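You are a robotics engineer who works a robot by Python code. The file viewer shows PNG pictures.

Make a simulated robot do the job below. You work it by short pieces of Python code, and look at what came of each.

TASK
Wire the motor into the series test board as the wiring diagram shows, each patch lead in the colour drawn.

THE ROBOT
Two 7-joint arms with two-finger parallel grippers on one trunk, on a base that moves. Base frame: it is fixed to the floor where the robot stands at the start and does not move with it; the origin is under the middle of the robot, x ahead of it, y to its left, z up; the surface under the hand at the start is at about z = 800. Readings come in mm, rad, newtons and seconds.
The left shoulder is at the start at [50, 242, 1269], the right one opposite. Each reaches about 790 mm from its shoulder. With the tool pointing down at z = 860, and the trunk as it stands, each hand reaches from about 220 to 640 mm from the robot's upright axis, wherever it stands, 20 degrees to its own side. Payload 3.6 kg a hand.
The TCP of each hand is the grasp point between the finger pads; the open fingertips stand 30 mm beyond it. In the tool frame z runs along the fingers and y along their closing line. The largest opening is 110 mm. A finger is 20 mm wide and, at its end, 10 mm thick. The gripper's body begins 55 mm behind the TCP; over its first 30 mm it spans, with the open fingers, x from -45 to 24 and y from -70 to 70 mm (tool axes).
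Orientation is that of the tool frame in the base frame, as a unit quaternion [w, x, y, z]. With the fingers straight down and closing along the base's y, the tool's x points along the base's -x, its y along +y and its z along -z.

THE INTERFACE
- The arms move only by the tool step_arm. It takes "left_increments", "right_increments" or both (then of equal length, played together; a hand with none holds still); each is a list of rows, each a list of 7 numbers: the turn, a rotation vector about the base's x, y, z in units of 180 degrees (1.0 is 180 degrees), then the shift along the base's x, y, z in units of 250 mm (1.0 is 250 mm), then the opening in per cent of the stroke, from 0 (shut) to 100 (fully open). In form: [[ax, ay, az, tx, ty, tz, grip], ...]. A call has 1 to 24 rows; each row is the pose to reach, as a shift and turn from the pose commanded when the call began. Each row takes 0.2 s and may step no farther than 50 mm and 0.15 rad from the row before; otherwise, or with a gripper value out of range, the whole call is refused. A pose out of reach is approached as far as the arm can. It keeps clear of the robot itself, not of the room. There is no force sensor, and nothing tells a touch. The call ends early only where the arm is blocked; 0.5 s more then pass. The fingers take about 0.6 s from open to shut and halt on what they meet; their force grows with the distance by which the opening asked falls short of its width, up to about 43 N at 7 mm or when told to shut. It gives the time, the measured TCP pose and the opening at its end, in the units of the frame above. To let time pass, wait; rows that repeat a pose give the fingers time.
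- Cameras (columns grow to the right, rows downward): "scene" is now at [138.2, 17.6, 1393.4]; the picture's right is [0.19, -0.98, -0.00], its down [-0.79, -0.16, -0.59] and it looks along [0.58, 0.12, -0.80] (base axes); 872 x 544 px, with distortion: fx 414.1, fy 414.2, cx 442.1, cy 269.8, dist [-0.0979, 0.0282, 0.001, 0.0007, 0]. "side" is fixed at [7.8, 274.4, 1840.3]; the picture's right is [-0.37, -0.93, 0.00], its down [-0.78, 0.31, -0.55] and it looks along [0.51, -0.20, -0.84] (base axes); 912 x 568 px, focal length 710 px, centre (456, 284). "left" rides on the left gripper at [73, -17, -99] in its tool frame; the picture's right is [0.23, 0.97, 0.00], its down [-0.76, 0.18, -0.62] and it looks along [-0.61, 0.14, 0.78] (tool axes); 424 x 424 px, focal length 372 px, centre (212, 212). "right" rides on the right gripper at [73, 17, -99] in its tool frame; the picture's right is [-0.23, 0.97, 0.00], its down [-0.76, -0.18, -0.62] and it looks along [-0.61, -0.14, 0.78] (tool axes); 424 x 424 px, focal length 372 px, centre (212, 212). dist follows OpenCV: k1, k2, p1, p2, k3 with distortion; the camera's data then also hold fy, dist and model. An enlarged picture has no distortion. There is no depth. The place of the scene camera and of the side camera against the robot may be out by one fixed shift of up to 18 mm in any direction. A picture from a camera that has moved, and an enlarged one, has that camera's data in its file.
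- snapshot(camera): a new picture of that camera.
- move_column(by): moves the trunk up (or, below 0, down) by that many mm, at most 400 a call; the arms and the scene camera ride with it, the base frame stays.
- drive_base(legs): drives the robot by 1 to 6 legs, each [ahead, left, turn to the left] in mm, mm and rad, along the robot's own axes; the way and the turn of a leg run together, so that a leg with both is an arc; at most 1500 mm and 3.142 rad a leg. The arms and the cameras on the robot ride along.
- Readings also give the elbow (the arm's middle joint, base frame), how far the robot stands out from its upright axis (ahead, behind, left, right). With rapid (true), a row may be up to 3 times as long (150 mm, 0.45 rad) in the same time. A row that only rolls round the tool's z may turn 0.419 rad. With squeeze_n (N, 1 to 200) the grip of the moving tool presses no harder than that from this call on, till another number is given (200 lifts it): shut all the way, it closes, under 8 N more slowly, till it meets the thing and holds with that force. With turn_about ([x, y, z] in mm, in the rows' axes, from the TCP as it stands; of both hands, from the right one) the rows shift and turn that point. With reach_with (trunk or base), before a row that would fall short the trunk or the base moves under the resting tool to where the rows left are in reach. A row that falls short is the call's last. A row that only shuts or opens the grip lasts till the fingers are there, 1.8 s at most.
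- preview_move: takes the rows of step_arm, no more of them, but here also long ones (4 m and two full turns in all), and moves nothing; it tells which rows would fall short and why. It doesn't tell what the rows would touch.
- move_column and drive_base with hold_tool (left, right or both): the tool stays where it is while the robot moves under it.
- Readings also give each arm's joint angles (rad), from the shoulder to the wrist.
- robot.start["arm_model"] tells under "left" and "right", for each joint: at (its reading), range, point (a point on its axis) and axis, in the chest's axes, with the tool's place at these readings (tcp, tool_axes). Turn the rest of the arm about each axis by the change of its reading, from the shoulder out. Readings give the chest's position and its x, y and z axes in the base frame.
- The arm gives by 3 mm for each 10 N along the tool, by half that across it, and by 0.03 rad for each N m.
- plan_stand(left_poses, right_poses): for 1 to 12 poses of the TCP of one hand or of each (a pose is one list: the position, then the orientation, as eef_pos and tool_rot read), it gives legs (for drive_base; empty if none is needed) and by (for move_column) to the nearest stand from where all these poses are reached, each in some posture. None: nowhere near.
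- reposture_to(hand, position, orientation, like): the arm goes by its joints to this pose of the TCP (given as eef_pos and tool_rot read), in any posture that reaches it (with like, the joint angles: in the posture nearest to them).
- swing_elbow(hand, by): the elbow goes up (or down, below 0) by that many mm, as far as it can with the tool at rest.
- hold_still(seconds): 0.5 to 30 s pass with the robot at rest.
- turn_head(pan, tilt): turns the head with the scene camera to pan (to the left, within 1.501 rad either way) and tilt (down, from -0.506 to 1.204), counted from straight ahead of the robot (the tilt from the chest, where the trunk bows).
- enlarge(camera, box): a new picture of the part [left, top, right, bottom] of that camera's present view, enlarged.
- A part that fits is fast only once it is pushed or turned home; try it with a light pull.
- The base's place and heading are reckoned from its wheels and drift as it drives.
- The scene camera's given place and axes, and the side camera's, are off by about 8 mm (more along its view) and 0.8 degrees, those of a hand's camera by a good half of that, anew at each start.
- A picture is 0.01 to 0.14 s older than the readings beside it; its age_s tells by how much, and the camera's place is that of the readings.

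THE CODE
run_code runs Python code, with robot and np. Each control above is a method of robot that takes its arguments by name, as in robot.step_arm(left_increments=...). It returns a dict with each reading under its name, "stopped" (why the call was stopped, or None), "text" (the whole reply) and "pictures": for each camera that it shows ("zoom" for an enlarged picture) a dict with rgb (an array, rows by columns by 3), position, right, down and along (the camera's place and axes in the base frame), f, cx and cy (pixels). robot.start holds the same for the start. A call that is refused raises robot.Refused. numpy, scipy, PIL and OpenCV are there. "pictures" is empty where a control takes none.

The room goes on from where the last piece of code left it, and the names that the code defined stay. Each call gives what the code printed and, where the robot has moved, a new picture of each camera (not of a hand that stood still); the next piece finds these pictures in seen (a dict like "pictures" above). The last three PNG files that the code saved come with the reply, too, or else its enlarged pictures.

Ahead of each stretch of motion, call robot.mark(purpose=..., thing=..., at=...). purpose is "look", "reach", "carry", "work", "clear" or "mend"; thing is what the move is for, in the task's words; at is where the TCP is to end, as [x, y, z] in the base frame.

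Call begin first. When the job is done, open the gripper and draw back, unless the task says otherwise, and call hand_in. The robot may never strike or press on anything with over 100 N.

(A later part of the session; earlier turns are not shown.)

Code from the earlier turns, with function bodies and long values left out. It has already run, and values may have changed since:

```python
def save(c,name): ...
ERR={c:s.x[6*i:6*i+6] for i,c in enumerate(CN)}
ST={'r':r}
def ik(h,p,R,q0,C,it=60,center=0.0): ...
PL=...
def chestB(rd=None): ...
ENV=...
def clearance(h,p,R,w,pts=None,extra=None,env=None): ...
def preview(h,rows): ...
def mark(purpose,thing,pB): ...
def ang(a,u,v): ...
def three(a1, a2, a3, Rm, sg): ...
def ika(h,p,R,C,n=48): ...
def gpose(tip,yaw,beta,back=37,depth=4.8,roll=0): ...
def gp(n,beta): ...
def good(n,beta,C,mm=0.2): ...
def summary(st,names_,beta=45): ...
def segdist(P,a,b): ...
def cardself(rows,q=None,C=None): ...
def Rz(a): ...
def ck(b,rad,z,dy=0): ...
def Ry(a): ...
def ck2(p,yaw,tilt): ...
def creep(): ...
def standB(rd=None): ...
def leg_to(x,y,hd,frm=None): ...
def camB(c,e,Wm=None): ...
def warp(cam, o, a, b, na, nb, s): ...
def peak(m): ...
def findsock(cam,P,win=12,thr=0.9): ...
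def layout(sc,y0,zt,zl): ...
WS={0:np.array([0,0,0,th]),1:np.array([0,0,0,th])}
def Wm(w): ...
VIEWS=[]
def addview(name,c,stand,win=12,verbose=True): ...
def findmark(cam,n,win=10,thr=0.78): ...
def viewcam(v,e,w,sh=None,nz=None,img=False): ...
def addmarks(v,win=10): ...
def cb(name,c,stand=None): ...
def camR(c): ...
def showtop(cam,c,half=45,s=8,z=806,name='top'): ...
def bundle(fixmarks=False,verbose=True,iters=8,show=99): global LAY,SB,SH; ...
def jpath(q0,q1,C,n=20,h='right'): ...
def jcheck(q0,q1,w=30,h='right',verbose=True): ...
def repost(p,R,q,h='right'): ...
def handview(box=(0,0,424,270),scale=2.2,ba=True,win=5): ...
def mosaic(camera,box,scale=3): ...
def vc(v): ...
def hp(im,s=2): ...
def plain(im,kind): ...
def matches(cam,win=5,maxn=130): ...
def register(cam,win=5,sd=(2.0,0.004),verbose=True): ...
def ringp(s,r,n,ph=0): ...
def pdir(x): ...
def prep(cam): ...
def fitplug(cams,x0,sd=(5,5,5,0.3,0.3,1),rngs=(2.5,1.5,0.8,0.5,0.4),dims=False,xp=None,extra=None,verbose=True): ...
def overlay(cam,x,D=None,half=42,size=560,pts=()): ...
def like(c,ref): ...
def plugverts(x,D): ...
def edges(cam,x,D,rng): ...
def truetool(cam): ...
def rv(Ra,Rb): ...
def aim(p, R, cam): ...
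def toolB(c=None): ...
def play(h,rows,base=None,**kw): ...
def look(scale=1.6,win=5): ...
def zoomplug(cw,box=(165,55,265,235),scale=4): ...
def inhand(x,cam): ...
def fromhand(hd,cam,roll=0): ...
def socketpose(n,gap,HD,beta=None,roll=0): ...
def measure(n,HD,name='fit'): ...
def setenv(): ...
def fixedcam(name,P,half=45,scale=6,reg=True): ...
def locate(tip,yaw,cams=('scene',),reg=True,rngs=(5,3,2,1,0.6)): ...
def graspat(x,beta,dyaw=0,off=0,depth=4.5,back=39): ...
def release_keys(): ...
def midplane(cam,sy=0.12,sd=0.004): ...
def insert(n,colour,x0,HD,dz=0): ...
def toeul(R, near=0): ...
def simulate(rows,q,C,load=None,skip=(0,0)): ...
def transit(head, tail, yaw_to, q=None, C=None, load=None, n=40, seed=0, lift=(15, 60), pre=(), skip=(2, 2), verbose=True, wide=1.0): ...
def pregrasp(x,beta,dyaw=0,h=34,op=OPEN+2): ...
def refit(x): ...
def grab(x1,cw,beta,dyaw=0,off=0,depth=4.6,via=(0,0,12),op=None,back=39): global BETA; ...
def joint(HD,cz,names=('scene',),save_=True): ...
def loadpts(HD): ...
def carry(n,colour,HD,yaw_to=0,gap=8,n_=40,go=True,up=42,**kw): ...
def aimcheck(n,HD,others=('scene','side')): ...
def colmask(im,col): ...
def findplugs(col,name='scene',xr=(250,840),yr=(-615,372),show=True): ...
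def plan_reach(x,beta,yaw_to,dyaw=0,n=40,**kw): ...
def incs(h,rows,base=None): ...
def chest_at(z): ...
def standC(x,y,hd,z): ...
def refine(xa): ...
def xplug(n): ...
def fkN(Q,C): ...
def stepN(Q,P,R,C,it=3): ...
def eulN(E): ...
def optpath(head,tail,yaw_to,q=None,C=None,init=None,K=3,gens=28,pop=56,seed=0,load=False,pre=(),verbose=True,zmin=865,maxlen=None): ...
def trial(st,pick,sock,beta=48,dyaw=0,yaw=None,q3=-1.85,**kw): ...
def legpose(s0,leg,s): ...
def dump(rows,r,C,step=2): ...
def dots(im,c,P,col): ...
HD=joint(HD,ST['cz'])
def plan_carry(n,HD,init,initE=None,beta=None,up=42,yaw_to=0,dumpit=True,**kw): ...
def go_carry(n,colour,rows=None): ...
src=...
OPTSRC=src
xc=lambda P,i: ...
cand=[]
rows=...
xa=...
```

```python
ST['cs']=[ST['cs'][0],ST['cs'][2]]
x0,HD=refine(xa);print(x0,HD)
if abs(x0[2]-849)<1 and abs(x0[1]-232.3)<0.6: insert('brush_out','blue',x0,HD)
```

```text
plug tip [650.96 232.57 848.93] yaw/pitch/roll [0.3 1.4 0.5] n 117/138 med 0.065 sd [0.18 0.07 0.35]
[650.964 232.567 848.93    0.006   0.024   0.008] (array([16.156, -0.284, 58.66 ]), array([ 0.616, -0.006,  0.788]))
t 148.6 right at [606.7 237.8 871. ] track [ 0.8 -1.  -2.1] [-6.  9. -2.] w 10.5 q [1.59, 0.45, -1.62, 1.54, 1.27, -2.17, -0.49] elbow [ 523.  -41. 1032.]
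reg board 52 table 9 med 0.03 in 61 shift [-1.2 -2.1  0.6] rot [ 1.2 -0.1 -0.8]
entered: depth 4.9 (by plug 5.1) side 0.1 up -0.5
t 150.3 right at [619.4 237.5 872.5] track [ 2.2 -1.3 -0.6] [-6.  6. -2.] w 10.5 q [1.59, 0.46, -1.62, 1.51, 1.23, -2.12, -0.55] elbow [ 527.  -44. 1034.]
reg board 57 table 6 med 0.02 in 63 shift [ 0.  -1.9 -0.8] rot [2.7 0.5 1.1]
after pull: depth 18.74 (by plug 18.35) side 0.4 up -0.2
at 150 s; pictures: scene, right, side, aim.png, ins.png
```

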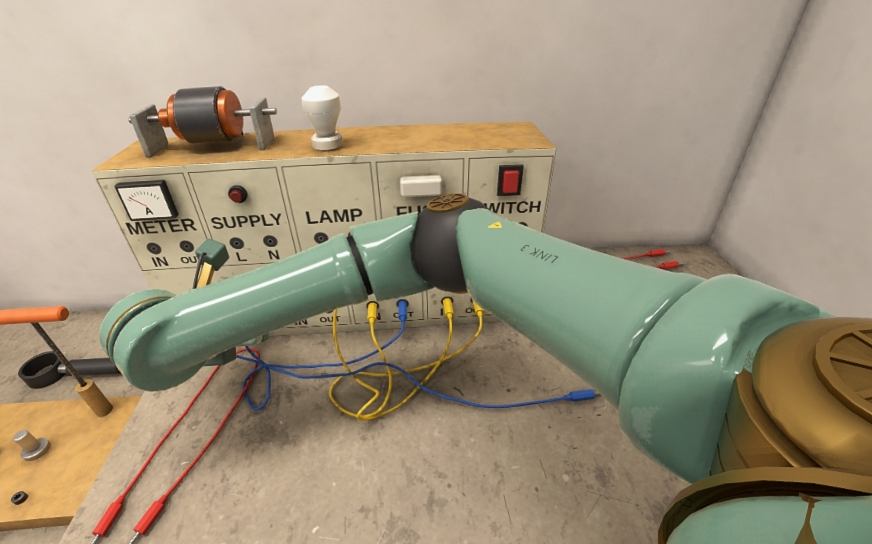

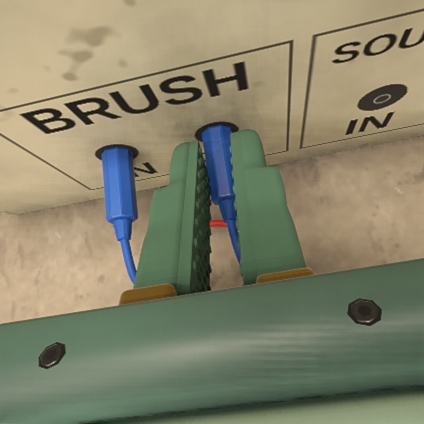

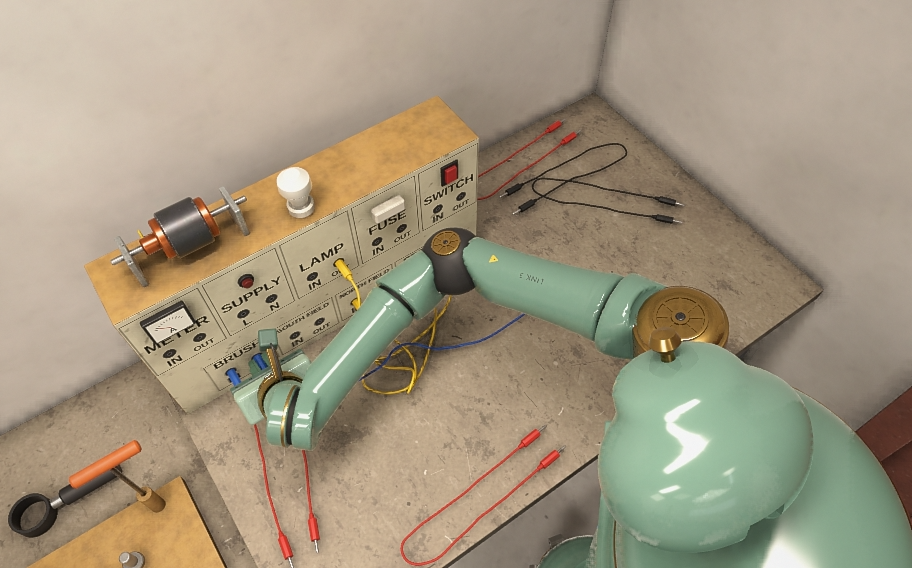

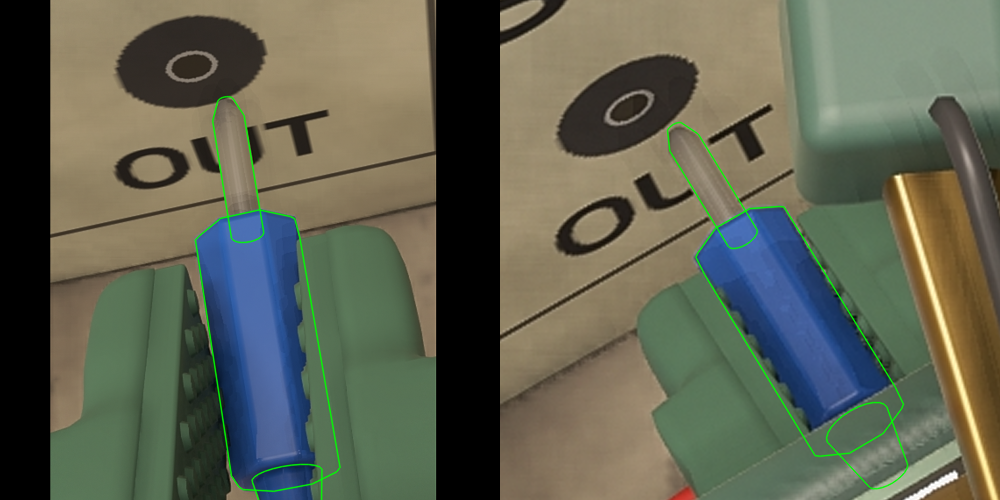

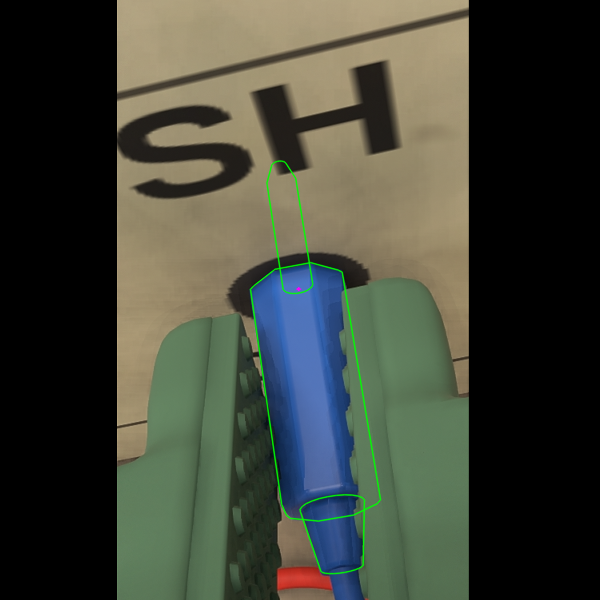

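```python
F=findplugs('blue',xr=(300,600),yr=(-400,-100),show=False)
x=locate(*F[0]);print(x)
rows,pg,ok=plan_reach(x,48,np.degrees(x[3]),n=40);print(ok)
```

```text
blue [ 505. -241.] -86 2136
reg board 6 table 44 med 0.03 in 50 shift [-0.4 -0.4  0.5] rot [0.4 0.1 0.3]
plug tip [ 503.57 -242.68  806.  ] yaw/pitch/roll [-88.   -0.1   0.9] n 127/144 med 0.033 sd [0.16 0.18 0.2 ]
[ 503.569 -242.68   806.      -1.536   -0.003    0.015]
cost 32 rows 18 z [-47.  47.  15.  -7. -10.   0.]
 q [ 2.13  1.31 -2.36  2.29  2.56 -2.64  1.28] mg [0.84 0.84 0.21 0.23 0.24 0.23 1.72] dq 0.31 elbow [ 527. -303. 1111.] 
 {'body': (29.6, 'hang_lamp_out', 11), 'cam': (69.4, 'hang_lamp_out', 9), 'finger': (23.1, 'P_brush_out', 3), 'upper': (37.0, 'switch', 12), 'fore': (37.9, 'hang_lamp_out', 3), 'self': (140.4, 'trunk', 12)}
every row is in reach
at grasp [ 1.89  1.32 -2.22  2.24  2.38 -2.54  1.2 ] 0.0
True
at 150 s; pictures: scene, side, loc.png
```

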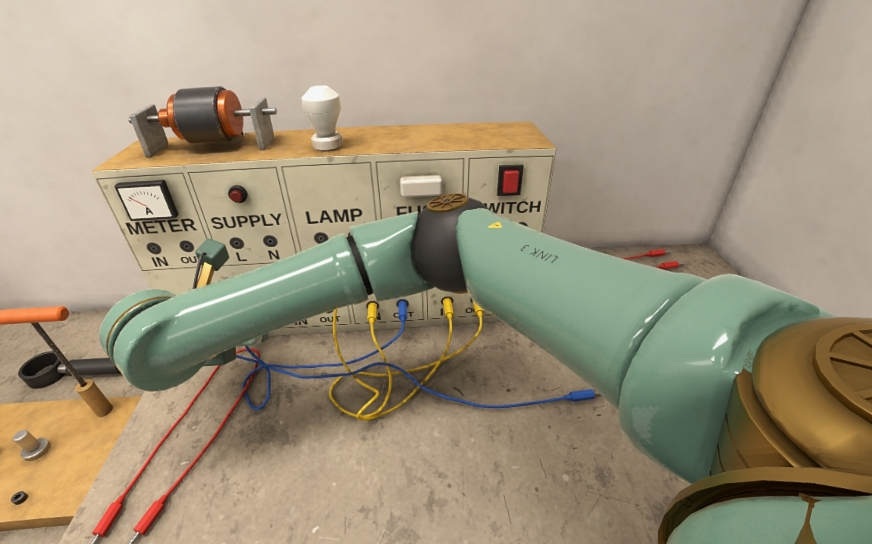

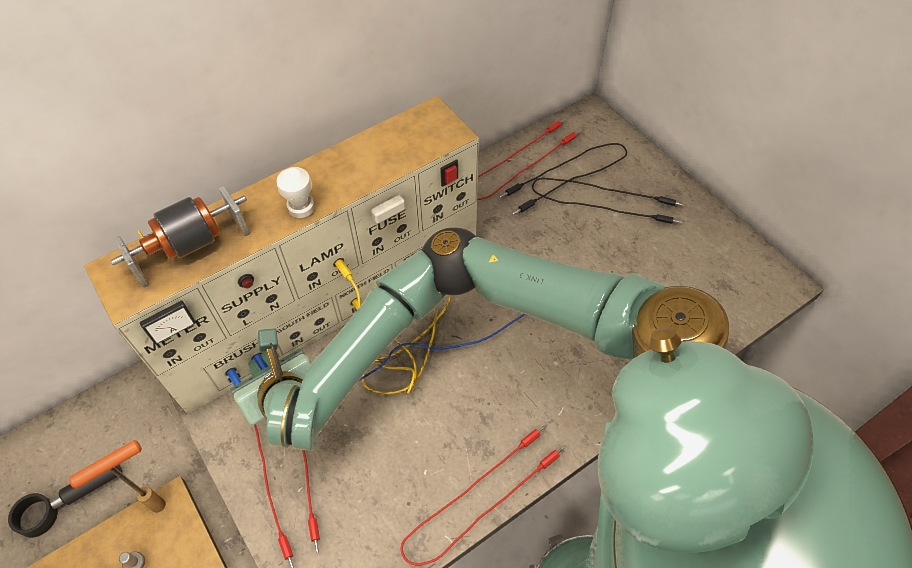

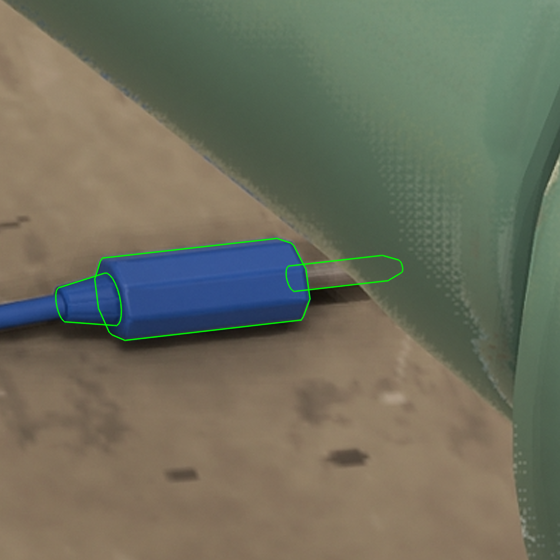

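```python
rows,pg,ok=plan_reach(x,45,np.degrees(x[3]),n=40)
if ok:
    mark('reach','free plug of the blue patch lead',pg)
    if play('right',rows):
        x1,qq,cw=refit(x)
```

```text
cost 28 rows 18 z [-63.  51.  22.  -4.  -5.   0.]
 q [ 2.12  1.37 -2.31  2.31  2.53 -2.64  1.25] mg [0.85 0.82 0.25 0.2  0.24 0.23 1.75] dq 0.33 elbow [ 520. -317. 1106.] 
 {'body': (41.4, 'hang_lamp_out', 11), 'cam': (74.1, 'pilot', 3), 'finger': (25.6, 'P_brush_out', 3), 'upper': (39.0, 'switch', 12), 'fore': (38.6, 'hang_lamp_out', 3), 'self': (123.6, 'trunk', 12)}
every row is in reach
at grasp [ 1.87  1.37 -2.16  2.27  2.34 -2.52  1.16] 0.0
t 154.2 right at [ 499.7 -185.9  862.6] track [-1.8 -2.3 -1.1] [ 5.  9. -3.] w 27.7 q [2.27, 1.34, -2.49, 2.3, 2.44, -2.49, 1.14] elbow [ 521. -314. 1121.]
reg board 0 table 55 med 0.03 in 54 shift [ 0.5 -0.3  0.2] rot [ 0.9 -2.6  0.3]
plug tip [ 503.67 -242.58  806.02] yaw/pitch/roll [-88.   -0.1   0.8] n 132/139 med 0.024 sd [0.08 0.07 0.14]
true-cmd [-1.  -1.9 -0.6]
at 154 s; pictures: scene, right, side, pre.png
```

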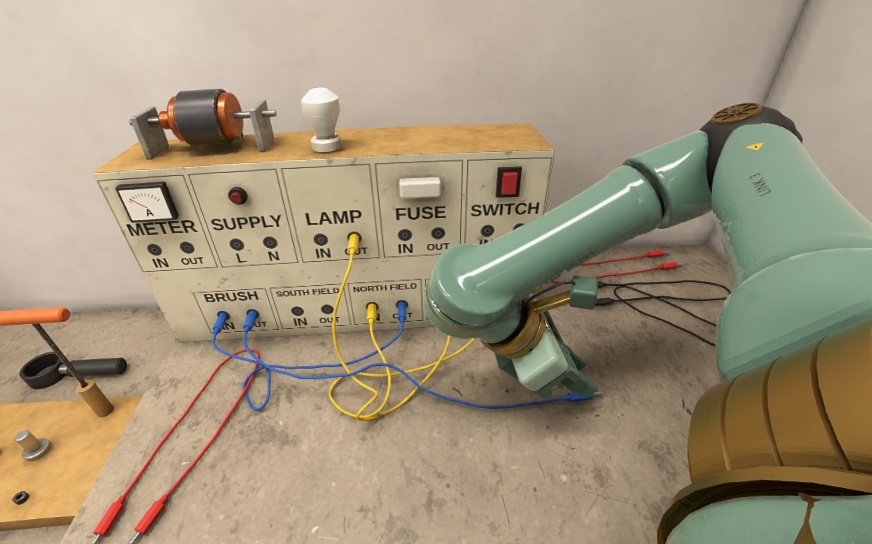

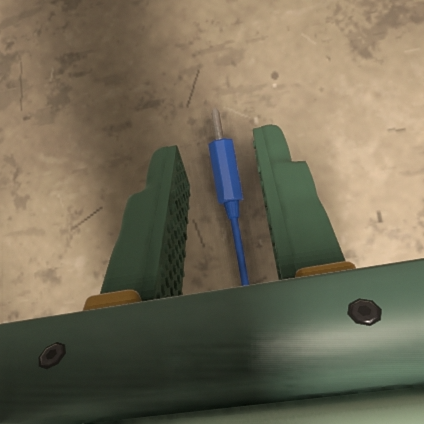

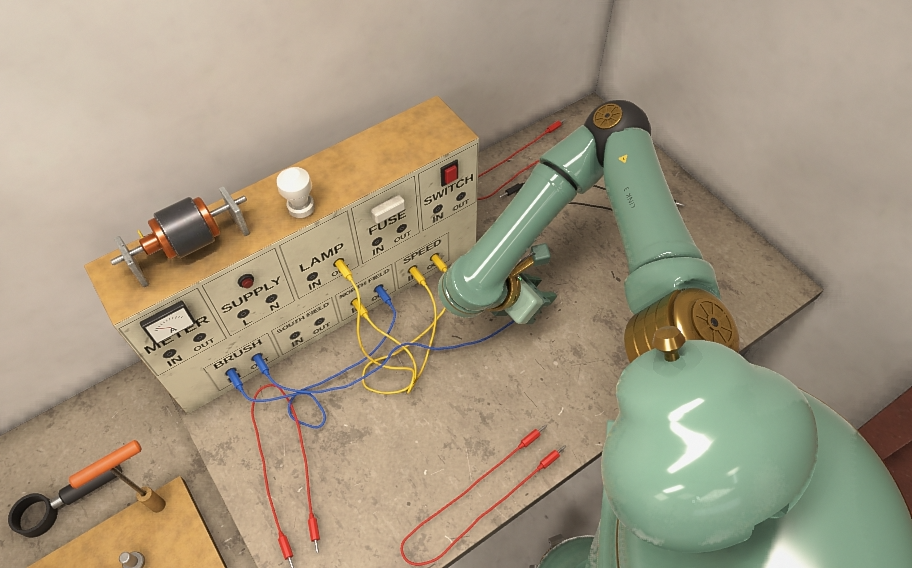

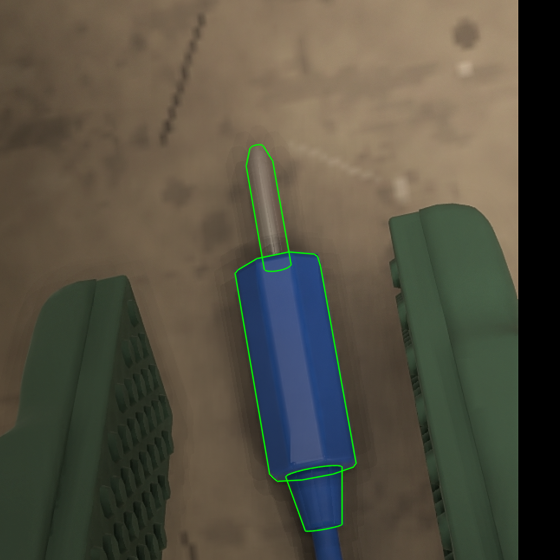

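```python
HD=grab(x1,cw,45,depth=4.6)
if HD is not None:
    HD=joint(HD,ST['cz'])
    ST['yaw']=-88
    OFF=np.array([1.0,1.5,0.8])
    carry('south_in','blue',HD,n_=40,up=42,go=False)
    rows=ST['rows'];r=simulate(rows,np.array(ST['r']['right_joint angles']),chestB());dump(rows,r,chestB(),2)
```

```text
t 156.0 right at [ 503.  -190.8  831.5] track [ 0.3 -3.3  1.2] [ 2.  4. -1.] w 10.8 q [1.99, 1.35, -2.3, 2.26, 2.31, -2.46, 1.11] elbow [ 523. -310. 1096.]
reg board 0 table 52 med 0.04 in 51 shift [-0.3  0.  -0.6] rot [-0.5 -0.9 -1.5]
off [ 1.1 -0.8  1.6] lowest 803.0
plug tip [ 504.69 -243.26  806.02] yaw/pitch/roll [-88.2  -0.1   0.7] n 93/101 med 0.065 sd [0.09 0.08 0.1 ]
plug tip [ 504.67 -242.97  806.54] yaw/pitch/roll [-88.   -0.7   1.8] n 98/99 med 0.024 sd [0.1  0.17 0.61]
plug tip [ 504.73 -243.19  806.14] yaw/pitch/roll [-88.1  -0.3   1.6] n 99/100 med 0.026 sd [0.08 0.12 0.27]
flat True (array([19.41 ,  0.161, 55.324]), array([0.7  , 0.003, 0.714]))
reg board 12 table 56 med 0.02 in 66 shift [-0.4 -0.2  0.2] rot [ 0.1 -0.2  0.1]
plug tip [ 504.68 -243.07  806.7 ] yaw/pitch/roll [-88.1   0.2   1.8] n 130/148 med 0.039 sd [0.09 0.07 0.19]
(array([19.717,  0.198, 54.838]), array([0.706, 0.003, 0.709]))
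cost 41 rows 21 z [-58. 217.  15. -10. -13.   0.]
 q [ 1.3   0.63 -1.2   1.82  1.33 -2.43 -0.52] mg [0.75 0.59 0.19 0.2  0.19 0.21 1.74] dq 0.23 elbow [ 525. -109.  978.] 
 {'body': (32.5, 'hang_lamp_out', 6), 'cam': (80.9, 'hang_lamp_out', 8), 'finger': (30.2, 'clutter', 5), 'load': (32.5, 'clutter', 6), 'upper': (42.8, 'switch', 6), 'fore': (44.2, 'hang_lamp_out', 3), 'self': (135.5, 'trunk', 5)}
every row is in reach
0 [ 503. -188.  841.] [-88.  45.   0.] el [ 522. -311. 1101.] wr [497. -52. 974.] [ 2.   1.3 -2.3  2.3  2.4 -2.5  1.1]
2 [ 502. -180.  876.] [-87.  45.  -0.] el [ 520. -314. 1116.] wr [ 495.  -46. 1010.] [ 2.2  1.3 -2.4  2.3  2.6 -2.7  1.3]
4 [ 490. -107.  881.] [-81.  43.  -3.] el [ 547. -235. 1133.] wr [ 478.   22. 1021.] [ 2.1  1.1 -2.2  2.2  2.6 -2.5  1.1]
6 [478. -12. 884.] [-72.  40.  -7.] el [ 552. -140. 1143.] wr [ 458.  109. 1029.] [ 2.   0.8 -2.1  2.1  2.6 -2.3  1. ]
8 [472.  80. 888.] [-62.  37. -10.] el [ 532.  -58. 1145.] wr [ 442.  195. 1036.] [ 2.   0.5 -2.   1.8  2.7 -2.3  0.8]
10 [470. 172. 893.] [-50.  36. -13.] el [ 495.   13. 1134.] wr [ 425.  279. 1044.] [ 2.   0.3 -2.   1.5  2.7 -2.4  0.5]
12 [477. 212. 894.] [-36.  35. -12.] el [ 482.   33. 1114.] wr [ 407.  304. 1045.] [ 1.9  0.2 -1.9  1.4  2.5 -2.5  0.4]
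14 [506. 225. 893.] [-21.  38.  -9.] el [ 494.   19. 1091.] wr [ 406.  290. 1041.] [ 1.8  0.2 -1.7  1.4  2.2 -2.6  0.2]
16 [533. 196. 890.] [-7. 42. -3.] el [ 526.  -42. 1058.] wr [ 408.  220. 1031.] [ 1.7  0.5 -1.6  1.8  1.9 -2.6  0. ]
18 [572. 172. 883.] [ 0. 45. -0.] el [ 532. -102. 1000.] wr [ 437.  171. 1017.] [ 1.4  0.6 -1.3  1.9  1.5 -2.5 -0.3]
20 [597. 172. 875.] [ 0. 45. -0.] el [ 525. -109.  978.] wr [ 462.  171. 1009.] [ 1.3  0.6 -1.2  1.8  1.3 -2.4 -0.5]
at 156 s; pictures: scene, right, side, fit.png, joint.png
```

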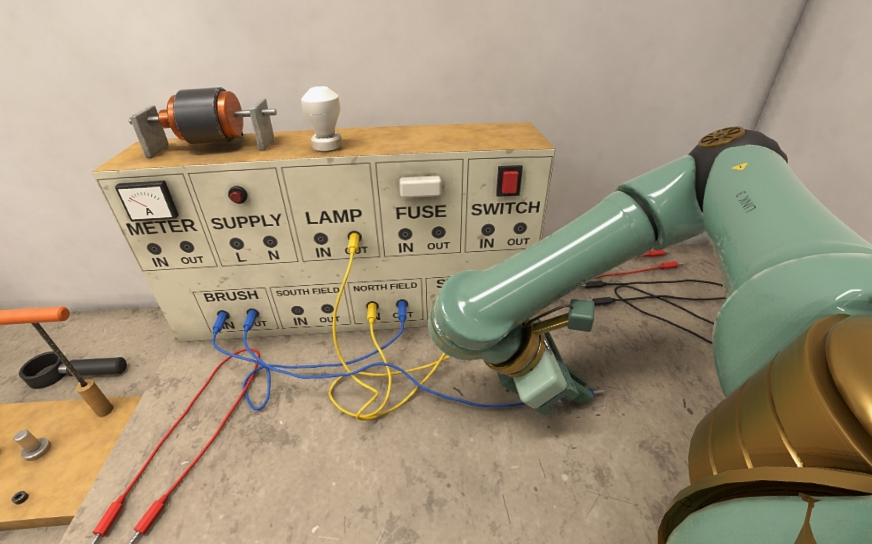

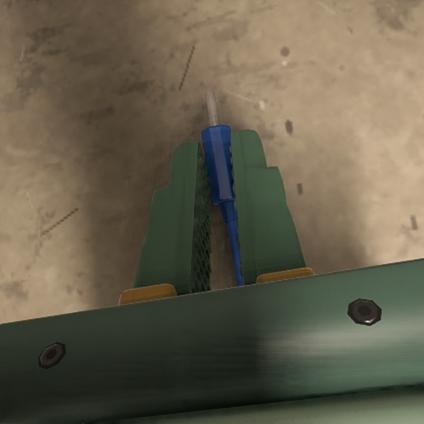

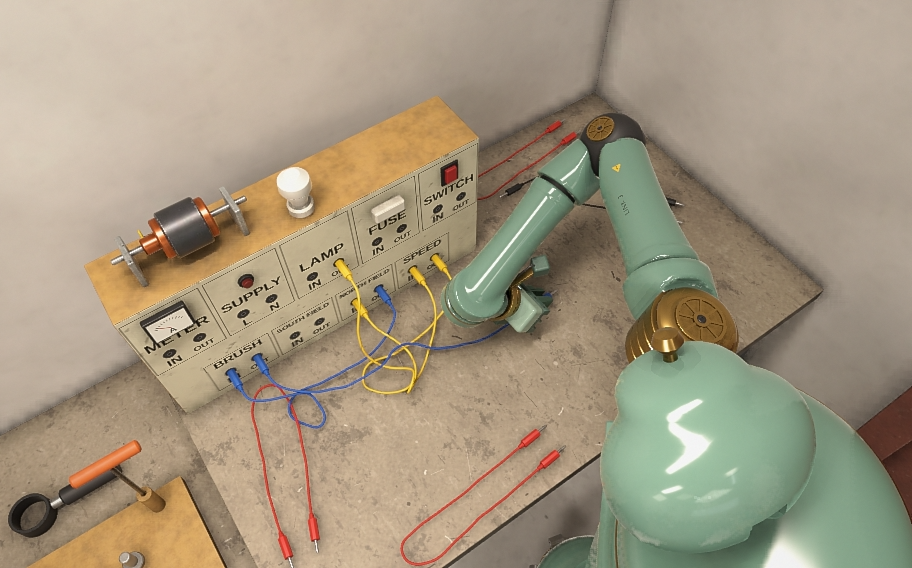

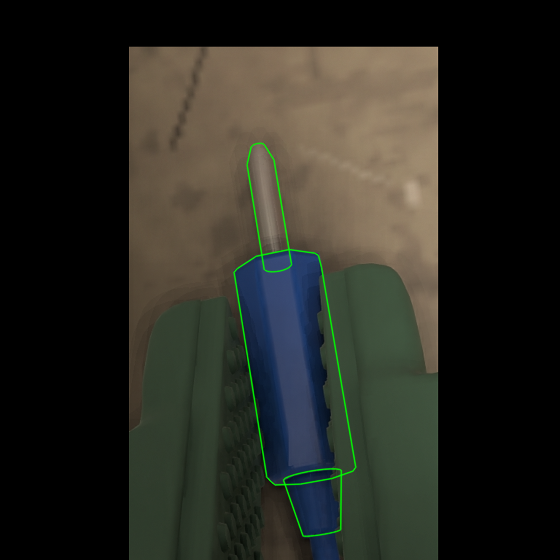

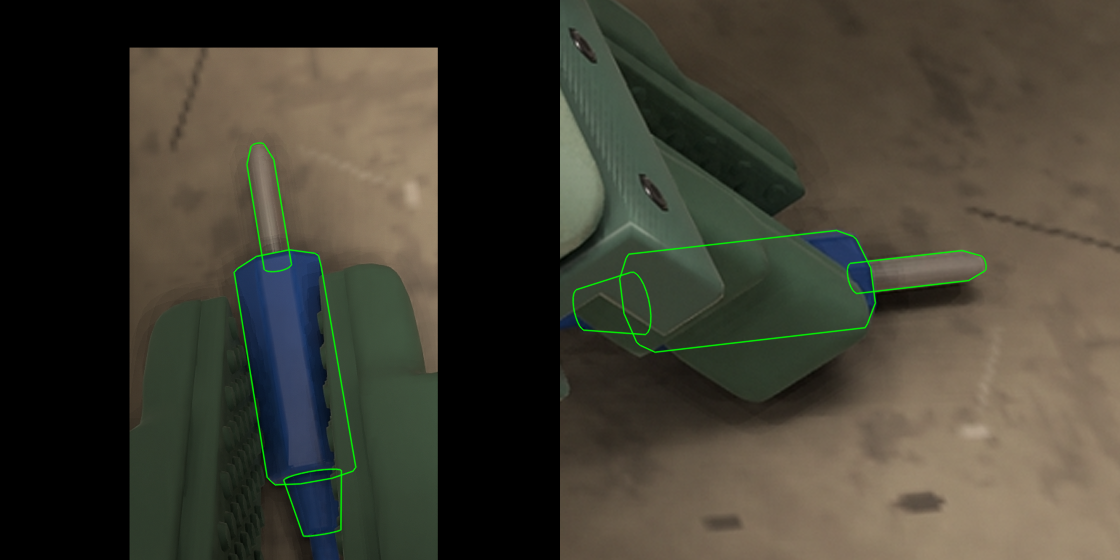

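```python
rows,r=plan_carry('south_in',HD,[(485,-70,890),(475,80,900),(505,180,900)],[(-75,42,-3),(-52,40,-5),(-25,42,-4)],zmin=885,gens=30,xcost=lambda P,i:0.05*np.clip(P[:,1]-190,0,None),ezend=1090)
```

```text
cost 26 rows 20 [[496, -118, 889, -82, 20, -5], [482, 97, 888, -40, 21, 0], [515, 141, 898, -27, 31, -1]]
   q [ 1.89  0.62 -1.97  1.82  1.48 -1.94 -0.4 ] mg 0.15 j4 dq 0.19 err 0.1 elbow [ 545.  -87. 1110.] {}
0 [ 503. -188.  839.] [-88.  45.   0.] el [ 522. -311. 1100.] wr [497. -52. 973.] [ 2.   1.3 -2.3  2.3  2.4 -2.5  1.1]
3 [ 500. -165.  885.] [-86.  33.  -2.] el [ 503. -343. 1107.] wr [ 500.  -61. 1043.] [ 2.3  1.5 -2.3  2.4  2.5 -2.5  1. ]
6 [492. -74. 889.] [-75.  20.  -4.] el [ 531. -285. 1136.] wr [ 489.   -8. 1067.] [ 2.2  1.2 -2.2  2.3  2.3 -2.1  0.7]
9 [484.  48. 888.] [-51.  21.  -1.] el [ 549. -149. 1165.] wr [ 443.  101. 1066.] [ 2.1  0.8 -2.1  2.1  2.2 -1.9  0.5]
12 [506. 133. 897.] [-30.  29.  -1.] el [ 533.  -71. 1163.] wr [ 428.  180. 1064.] [ 2.1  0.5 -2.   1.9  2.1 -2.   0.2]
15 [536. 163. 894.] [-9. 41. -0.] el [ 533.  -58. 1144.] wr [ 414.  184. 1038.] [ 2.   0.5 -2.   1.9  1.8 -2.1 -0.1]
18 [590. 172. 877.] [ 0. 45. -0.] el [ 544.  -85. 1112.] wr [ 455.  171. 1011.] [ 1.9  0.6 -2.   1.8  1.5 -2.  -0.4]
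every row is in reach
at 156 s; pictures: scene, side
```

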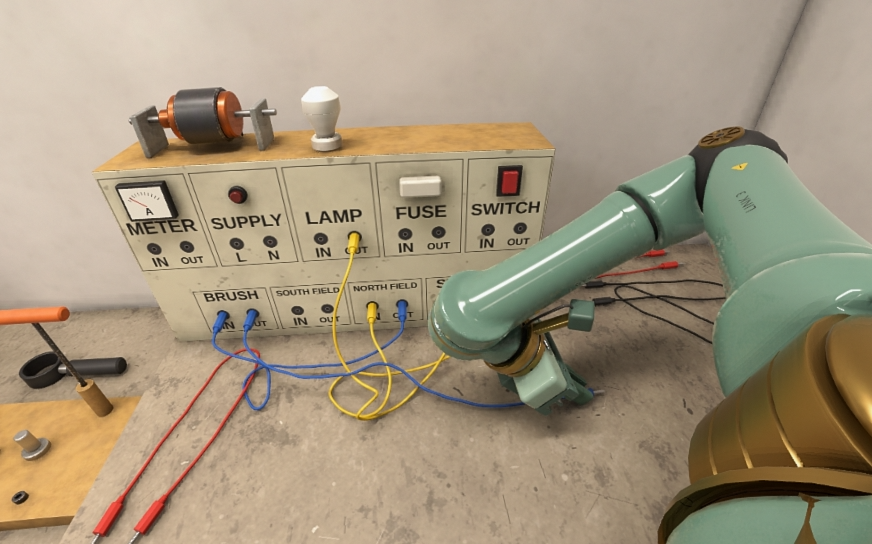

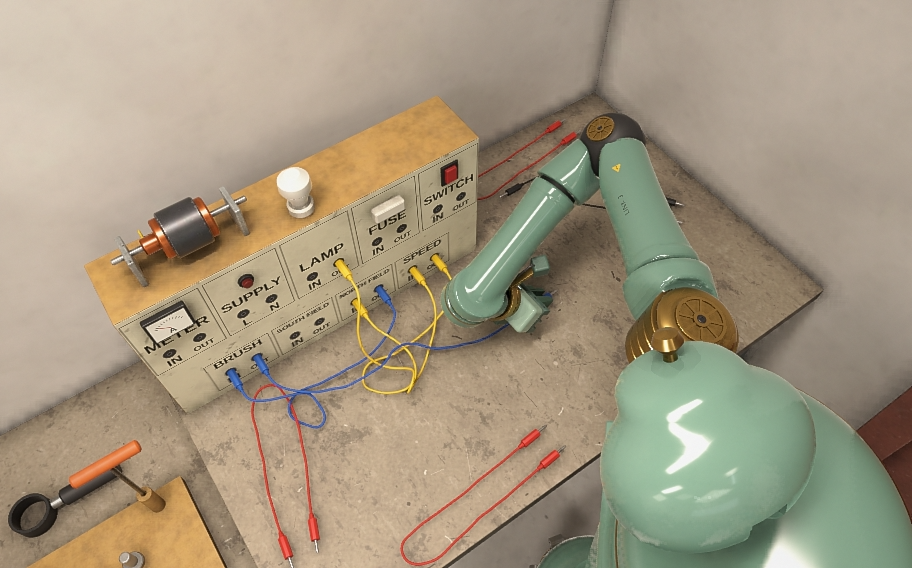

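```python
if go_carry('south_in','blue'):
    x0,xa=aimcheck('south_in',HD)
```

```text
t 160.4 right at [596.9 169.2 875.6] track [ 0.2 -2.4  0.2] [-5.  4. -5.] w 10.8 q [1.78, 0.66, -1.82, 1.83, 1.47, -2.06, -0.41] elbow [ 548. -100. 1086.]
reg board 34 table 0 med 0.04 in 34 shift [-0.9 -2.   0.6] rot [ 0.7  0.6 -0.2]
plug tip [648.16 166.95 851.3 ] yaw/pitch/roll [-0.4 -0.7  2.1] n 99/107 med 0.035 sd [0.12 0.08 0.43]
expected [648.08 166.99 851.62] [-0.4 -0.2] to socket [ 8.42  3.06 -1.77] true-cmd [-1.3 -4.2  1.2]
reg board 47 table 48 med 0.04 in 94 shift [-0.2 -0.4  0.3] rot [0.3 0.3 0.3]
at 160 s; pictures: scene, right, side, aim.png
```

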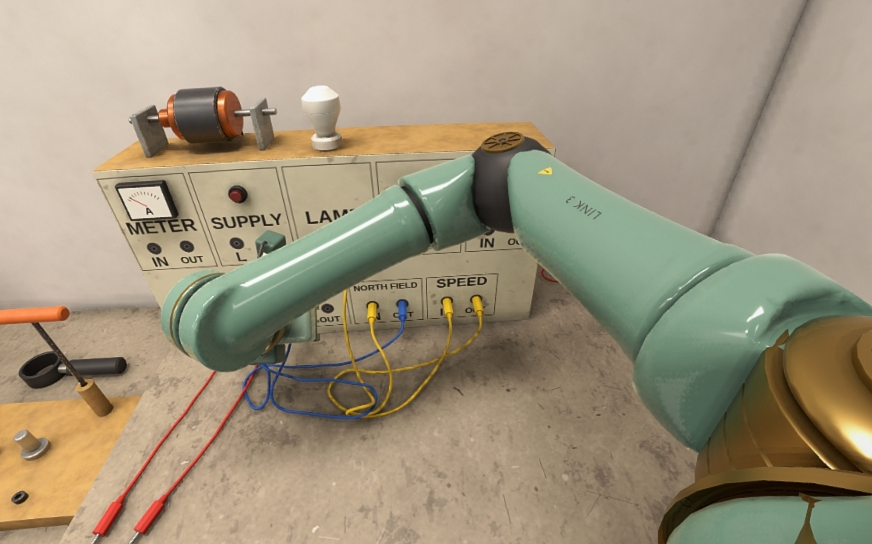

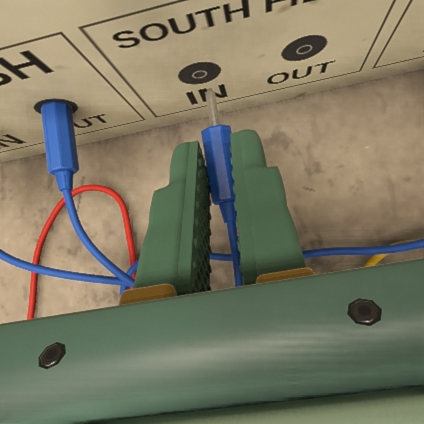

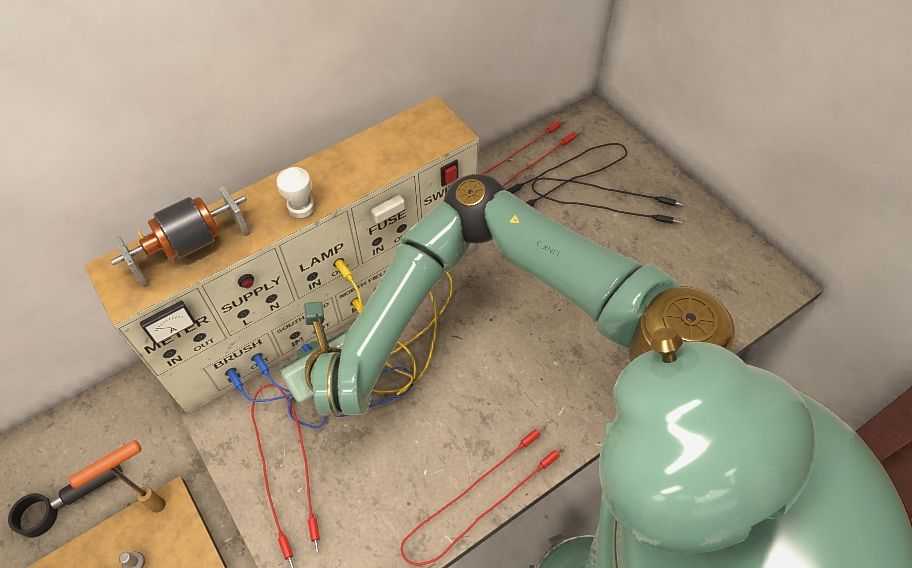

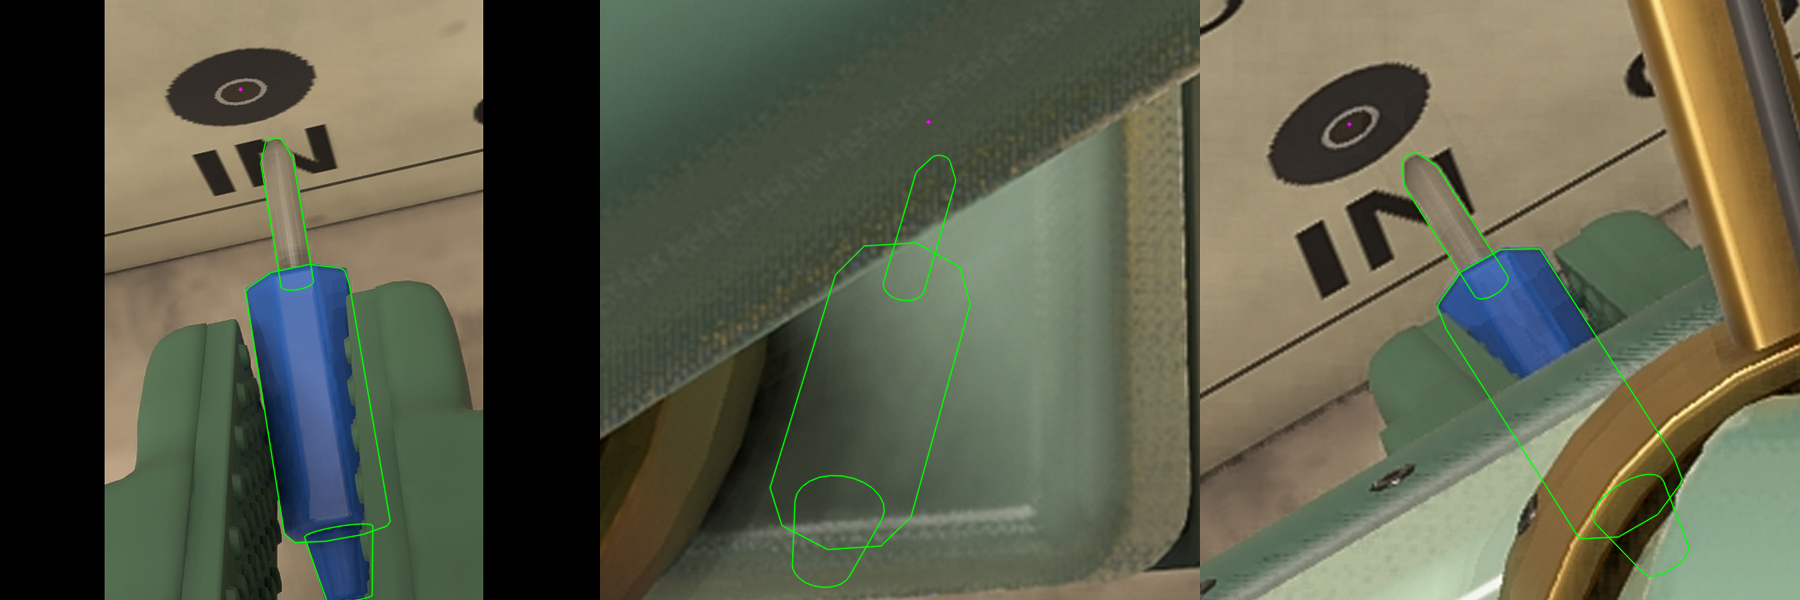

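```python
x0[2]=851.45
insert('south_in','blue',x0,HD)
```

```text
t 161.6 right at [611.4 171.5 874.1] track [ 0.2 -3.1  0.3] [-6.  3. -8.] w 10.8 q [1.77, 0.66, -1.8, 1.78, 1.44, -2.02, -0.47] elbow [ 547.  -97. 1083.]
reg board 25 table 0 med 0.06 in 25 shift [-1.3 -0.9  0.3] rot [0.5 0.4 1. ]
entered: depth 5.6 (by plug 5.6) side 0.2 up -0.1
t 163.2 right at [623.3 173.6 873.7] track [ 0.9 -1.1 -0. ] [-5.  6. -7.] w 10.8 q [1.76, 0.67, -1.79, 1.74, 1.41, -1.98, -0.53] elbow [ 552. -100. 1078.]
reg board 20 table 0 med 0.05 in 20 shift [-0.5 -2.9  0.7] rot [0.1 1.  0.6]
after pull: depth 18.13 (by plug 18.16) side 0.1 up -0.2
at 163 s; pictures: scene, right, side, ins.png
```

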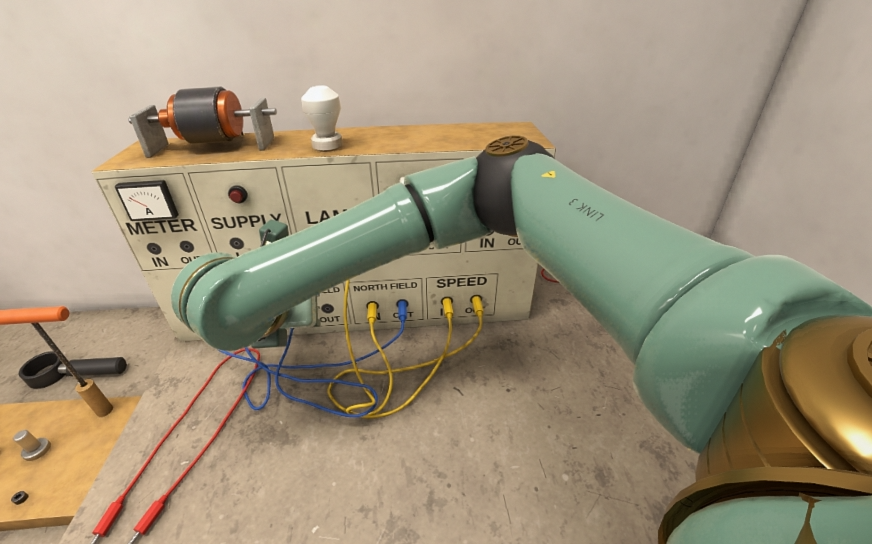

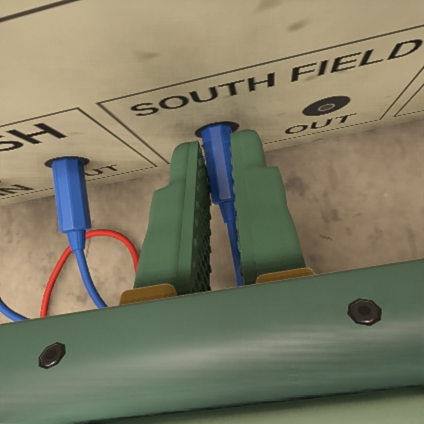

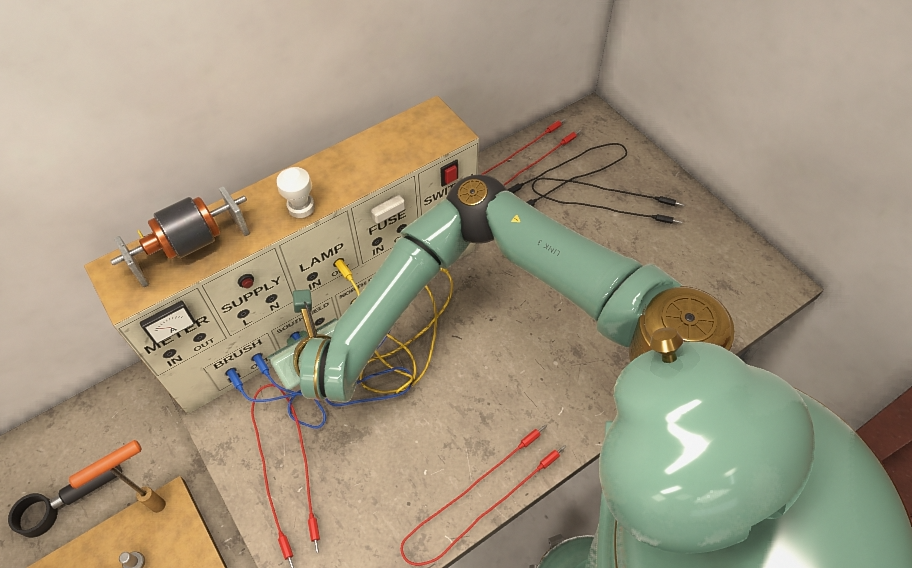

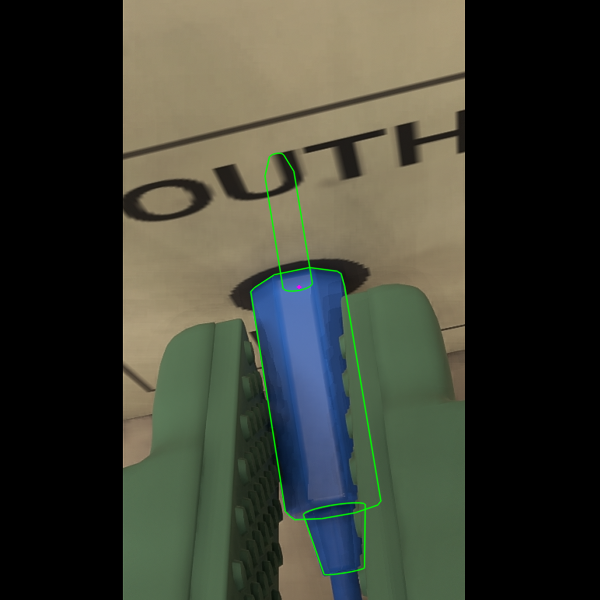

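```python
v=VIEWS[-1];c=viewcam(v,ERR['scene'],WS[2],img=True)
ims=[]
for n in ('KB2','KB1'):
    xx,qq=fitplug([c],xplug(n),sd=(8,8,0.2,0.3,0.01,0.05),rngs=(5,3,2,1,0.6));ims.append(overlay(c,xx,half=60,size=450));PL[n]=(xx[0],xx[1],np.degrees(xx[3]))
save(np.hstack(ims),'loc')
def plan_reach2(x,beta,yaw_to,init,initE=None,dyaw=0,**kw):
    pg,tail=pregrasp(x,beta,dyaw);r0,head=release_keys()
    rows,r=optpath(head,tail,yaw_to,init=init,initE=initE,pre=r0,load=False,**kw)
    if r:
        dump(rows,r,chestB(),3);q,e,pts=ik('right',pg,tail[1][1],r['q'],chestB());print('at grasp',q.round(2),round(e,1),clearance('right',pg,tail[1][1],28,pts))
    print(preview('right',rows));return rows,pg,r
x=xplug('KB2')
rows,pg,r=plan_reach2(x,50,90,[(505,120,925),(505,-30,925),(590,-270,940)],[(60,75,0),(80,88,5),(90,70,3)],zmin=885,gens=36,q6=-0.55,bmax=90)
```

```text
plug tip [ 679.72 -280.79  806.  ] yaw/pitch/roll [93.4  0.1 -2.5] n 67/97 med 0.050 sd [0.21 0.15 0.2 ]
plug tip [ 725.58 -284.1   806.01] yaw/pitch/roll [90.4 -0.   7.7] n 75/125 med 0.101 sd [0.23 0.15 0.2 ]
cost 43 rows 32 [[536, 248, 1053, 61, 95, -7], [492, 70, 975, 85, 102, 8], [648, -276, 918, 89, 56, 5]]
   q [ 0.96  1.76 -1.62  0.94 -2.62 -1.72  1.47] mg 0.15 j4 dq 0.38 err 0.1 elbow [ 452. -402. 1121.] {'body': (21.7, 'hang_lamp_out', 17), 'upper': (26.7, 'switch', 3), 'fore': (33.7, 'switch', 3)}
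0 [623. 175. 874.] [ 0. 45. -0.] el [ 549. -100. 1079.] wr [ 489.  174. 1008.] [ 1.8  0.7 -1.8  1.7  1.4 -2.  -0.5]
3 [591. 176. 925.] [ 1. 46. -0.] el [ 548.  -95. 1110.] wr [ 454.  174. 1057.] [ 1.9  0.7 -1.8  1.9  1.6 -2.2 -0.4]
6 [568. 201. 991.] [16. 61. -3.] el [ 546.  -92. 1131.] wr [ 408.  158. 1084.] [ 2.   0.6 -1.8  2.   1.4 -2.2 -0.5]
9 [ 557.  225. 1026.] [34. 76. -5.] el [ 551. -115. 1129.] wr [ 402.  126. 1073.] [ 2.   0.7 -1.8  2.2  0.9 -2.  -0.8]
12 [ 546.  244. 1049.] [52. 90. -7.] el [ 555. -152. 1132.] wr [ 428.   95. 1050.] [ 2.   0.8 -2.   2.2  0.3 -1.5 -1. ]
15 [ 518.  210. 1034.] [71. 98. -3.] el [ 552. -223. 1108.] wr [ 459.   32. 1006.] [ 1.9  1.1 -2.1  2.3 -0.4 -1.1 -0.8]
18 [492.  88. 981.] [ 84. 102.   8.] el [ 498. -350. 1079.] wr [469. -97. 942.] [ 1.7  1.5 -2.2  2.4 -1.3 -0.8 -0.1]
21 [519. -42. 954.] [87. 93.  8.] el [ 387. -447. 1097.] wr [ 507. -232.  945.] [ 1.7  2.  -2.1  2.3 -2.3 -0.8  0.8]
24 [ 583. -161.  938.] [88. 72.  7.] el [ 378. -441. 1174.] wr [ 582. -343.  995.] [ 1.2  2.1 -1.6  1.9 -2.6 -1.1  1.4]
27 [ 649. -279.  917.] [89. 55.  5.] el [ 415. -417. 1183.] wr [ 657. -435. 1025.] [ 0.9  2.  -1.5  1.4 -2.6 -1.5  1.6]
30 [ 684. -345.  871.] [93. 50. -0.] el [ 450. -403. 1124.] wr [ 692. -490.  993.] [ 1.   1.8 -1.6  0.9 -2.6 -1.7  1.5]
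at grasp [ 1.03  1.69 -1.76  0.9  -2.59 -1.68  1.4 ] 0.0 {'body': (29.3, 'table'), 'cam': (113.1, 'backwall'), 'finger': (1.5, 'table'), 'upper': (159.5, 'rightwall'), 'fore': (80.2, 'rightwall')}
every row is in reach
at 163 s; pictures: scene, side, loc.png
```

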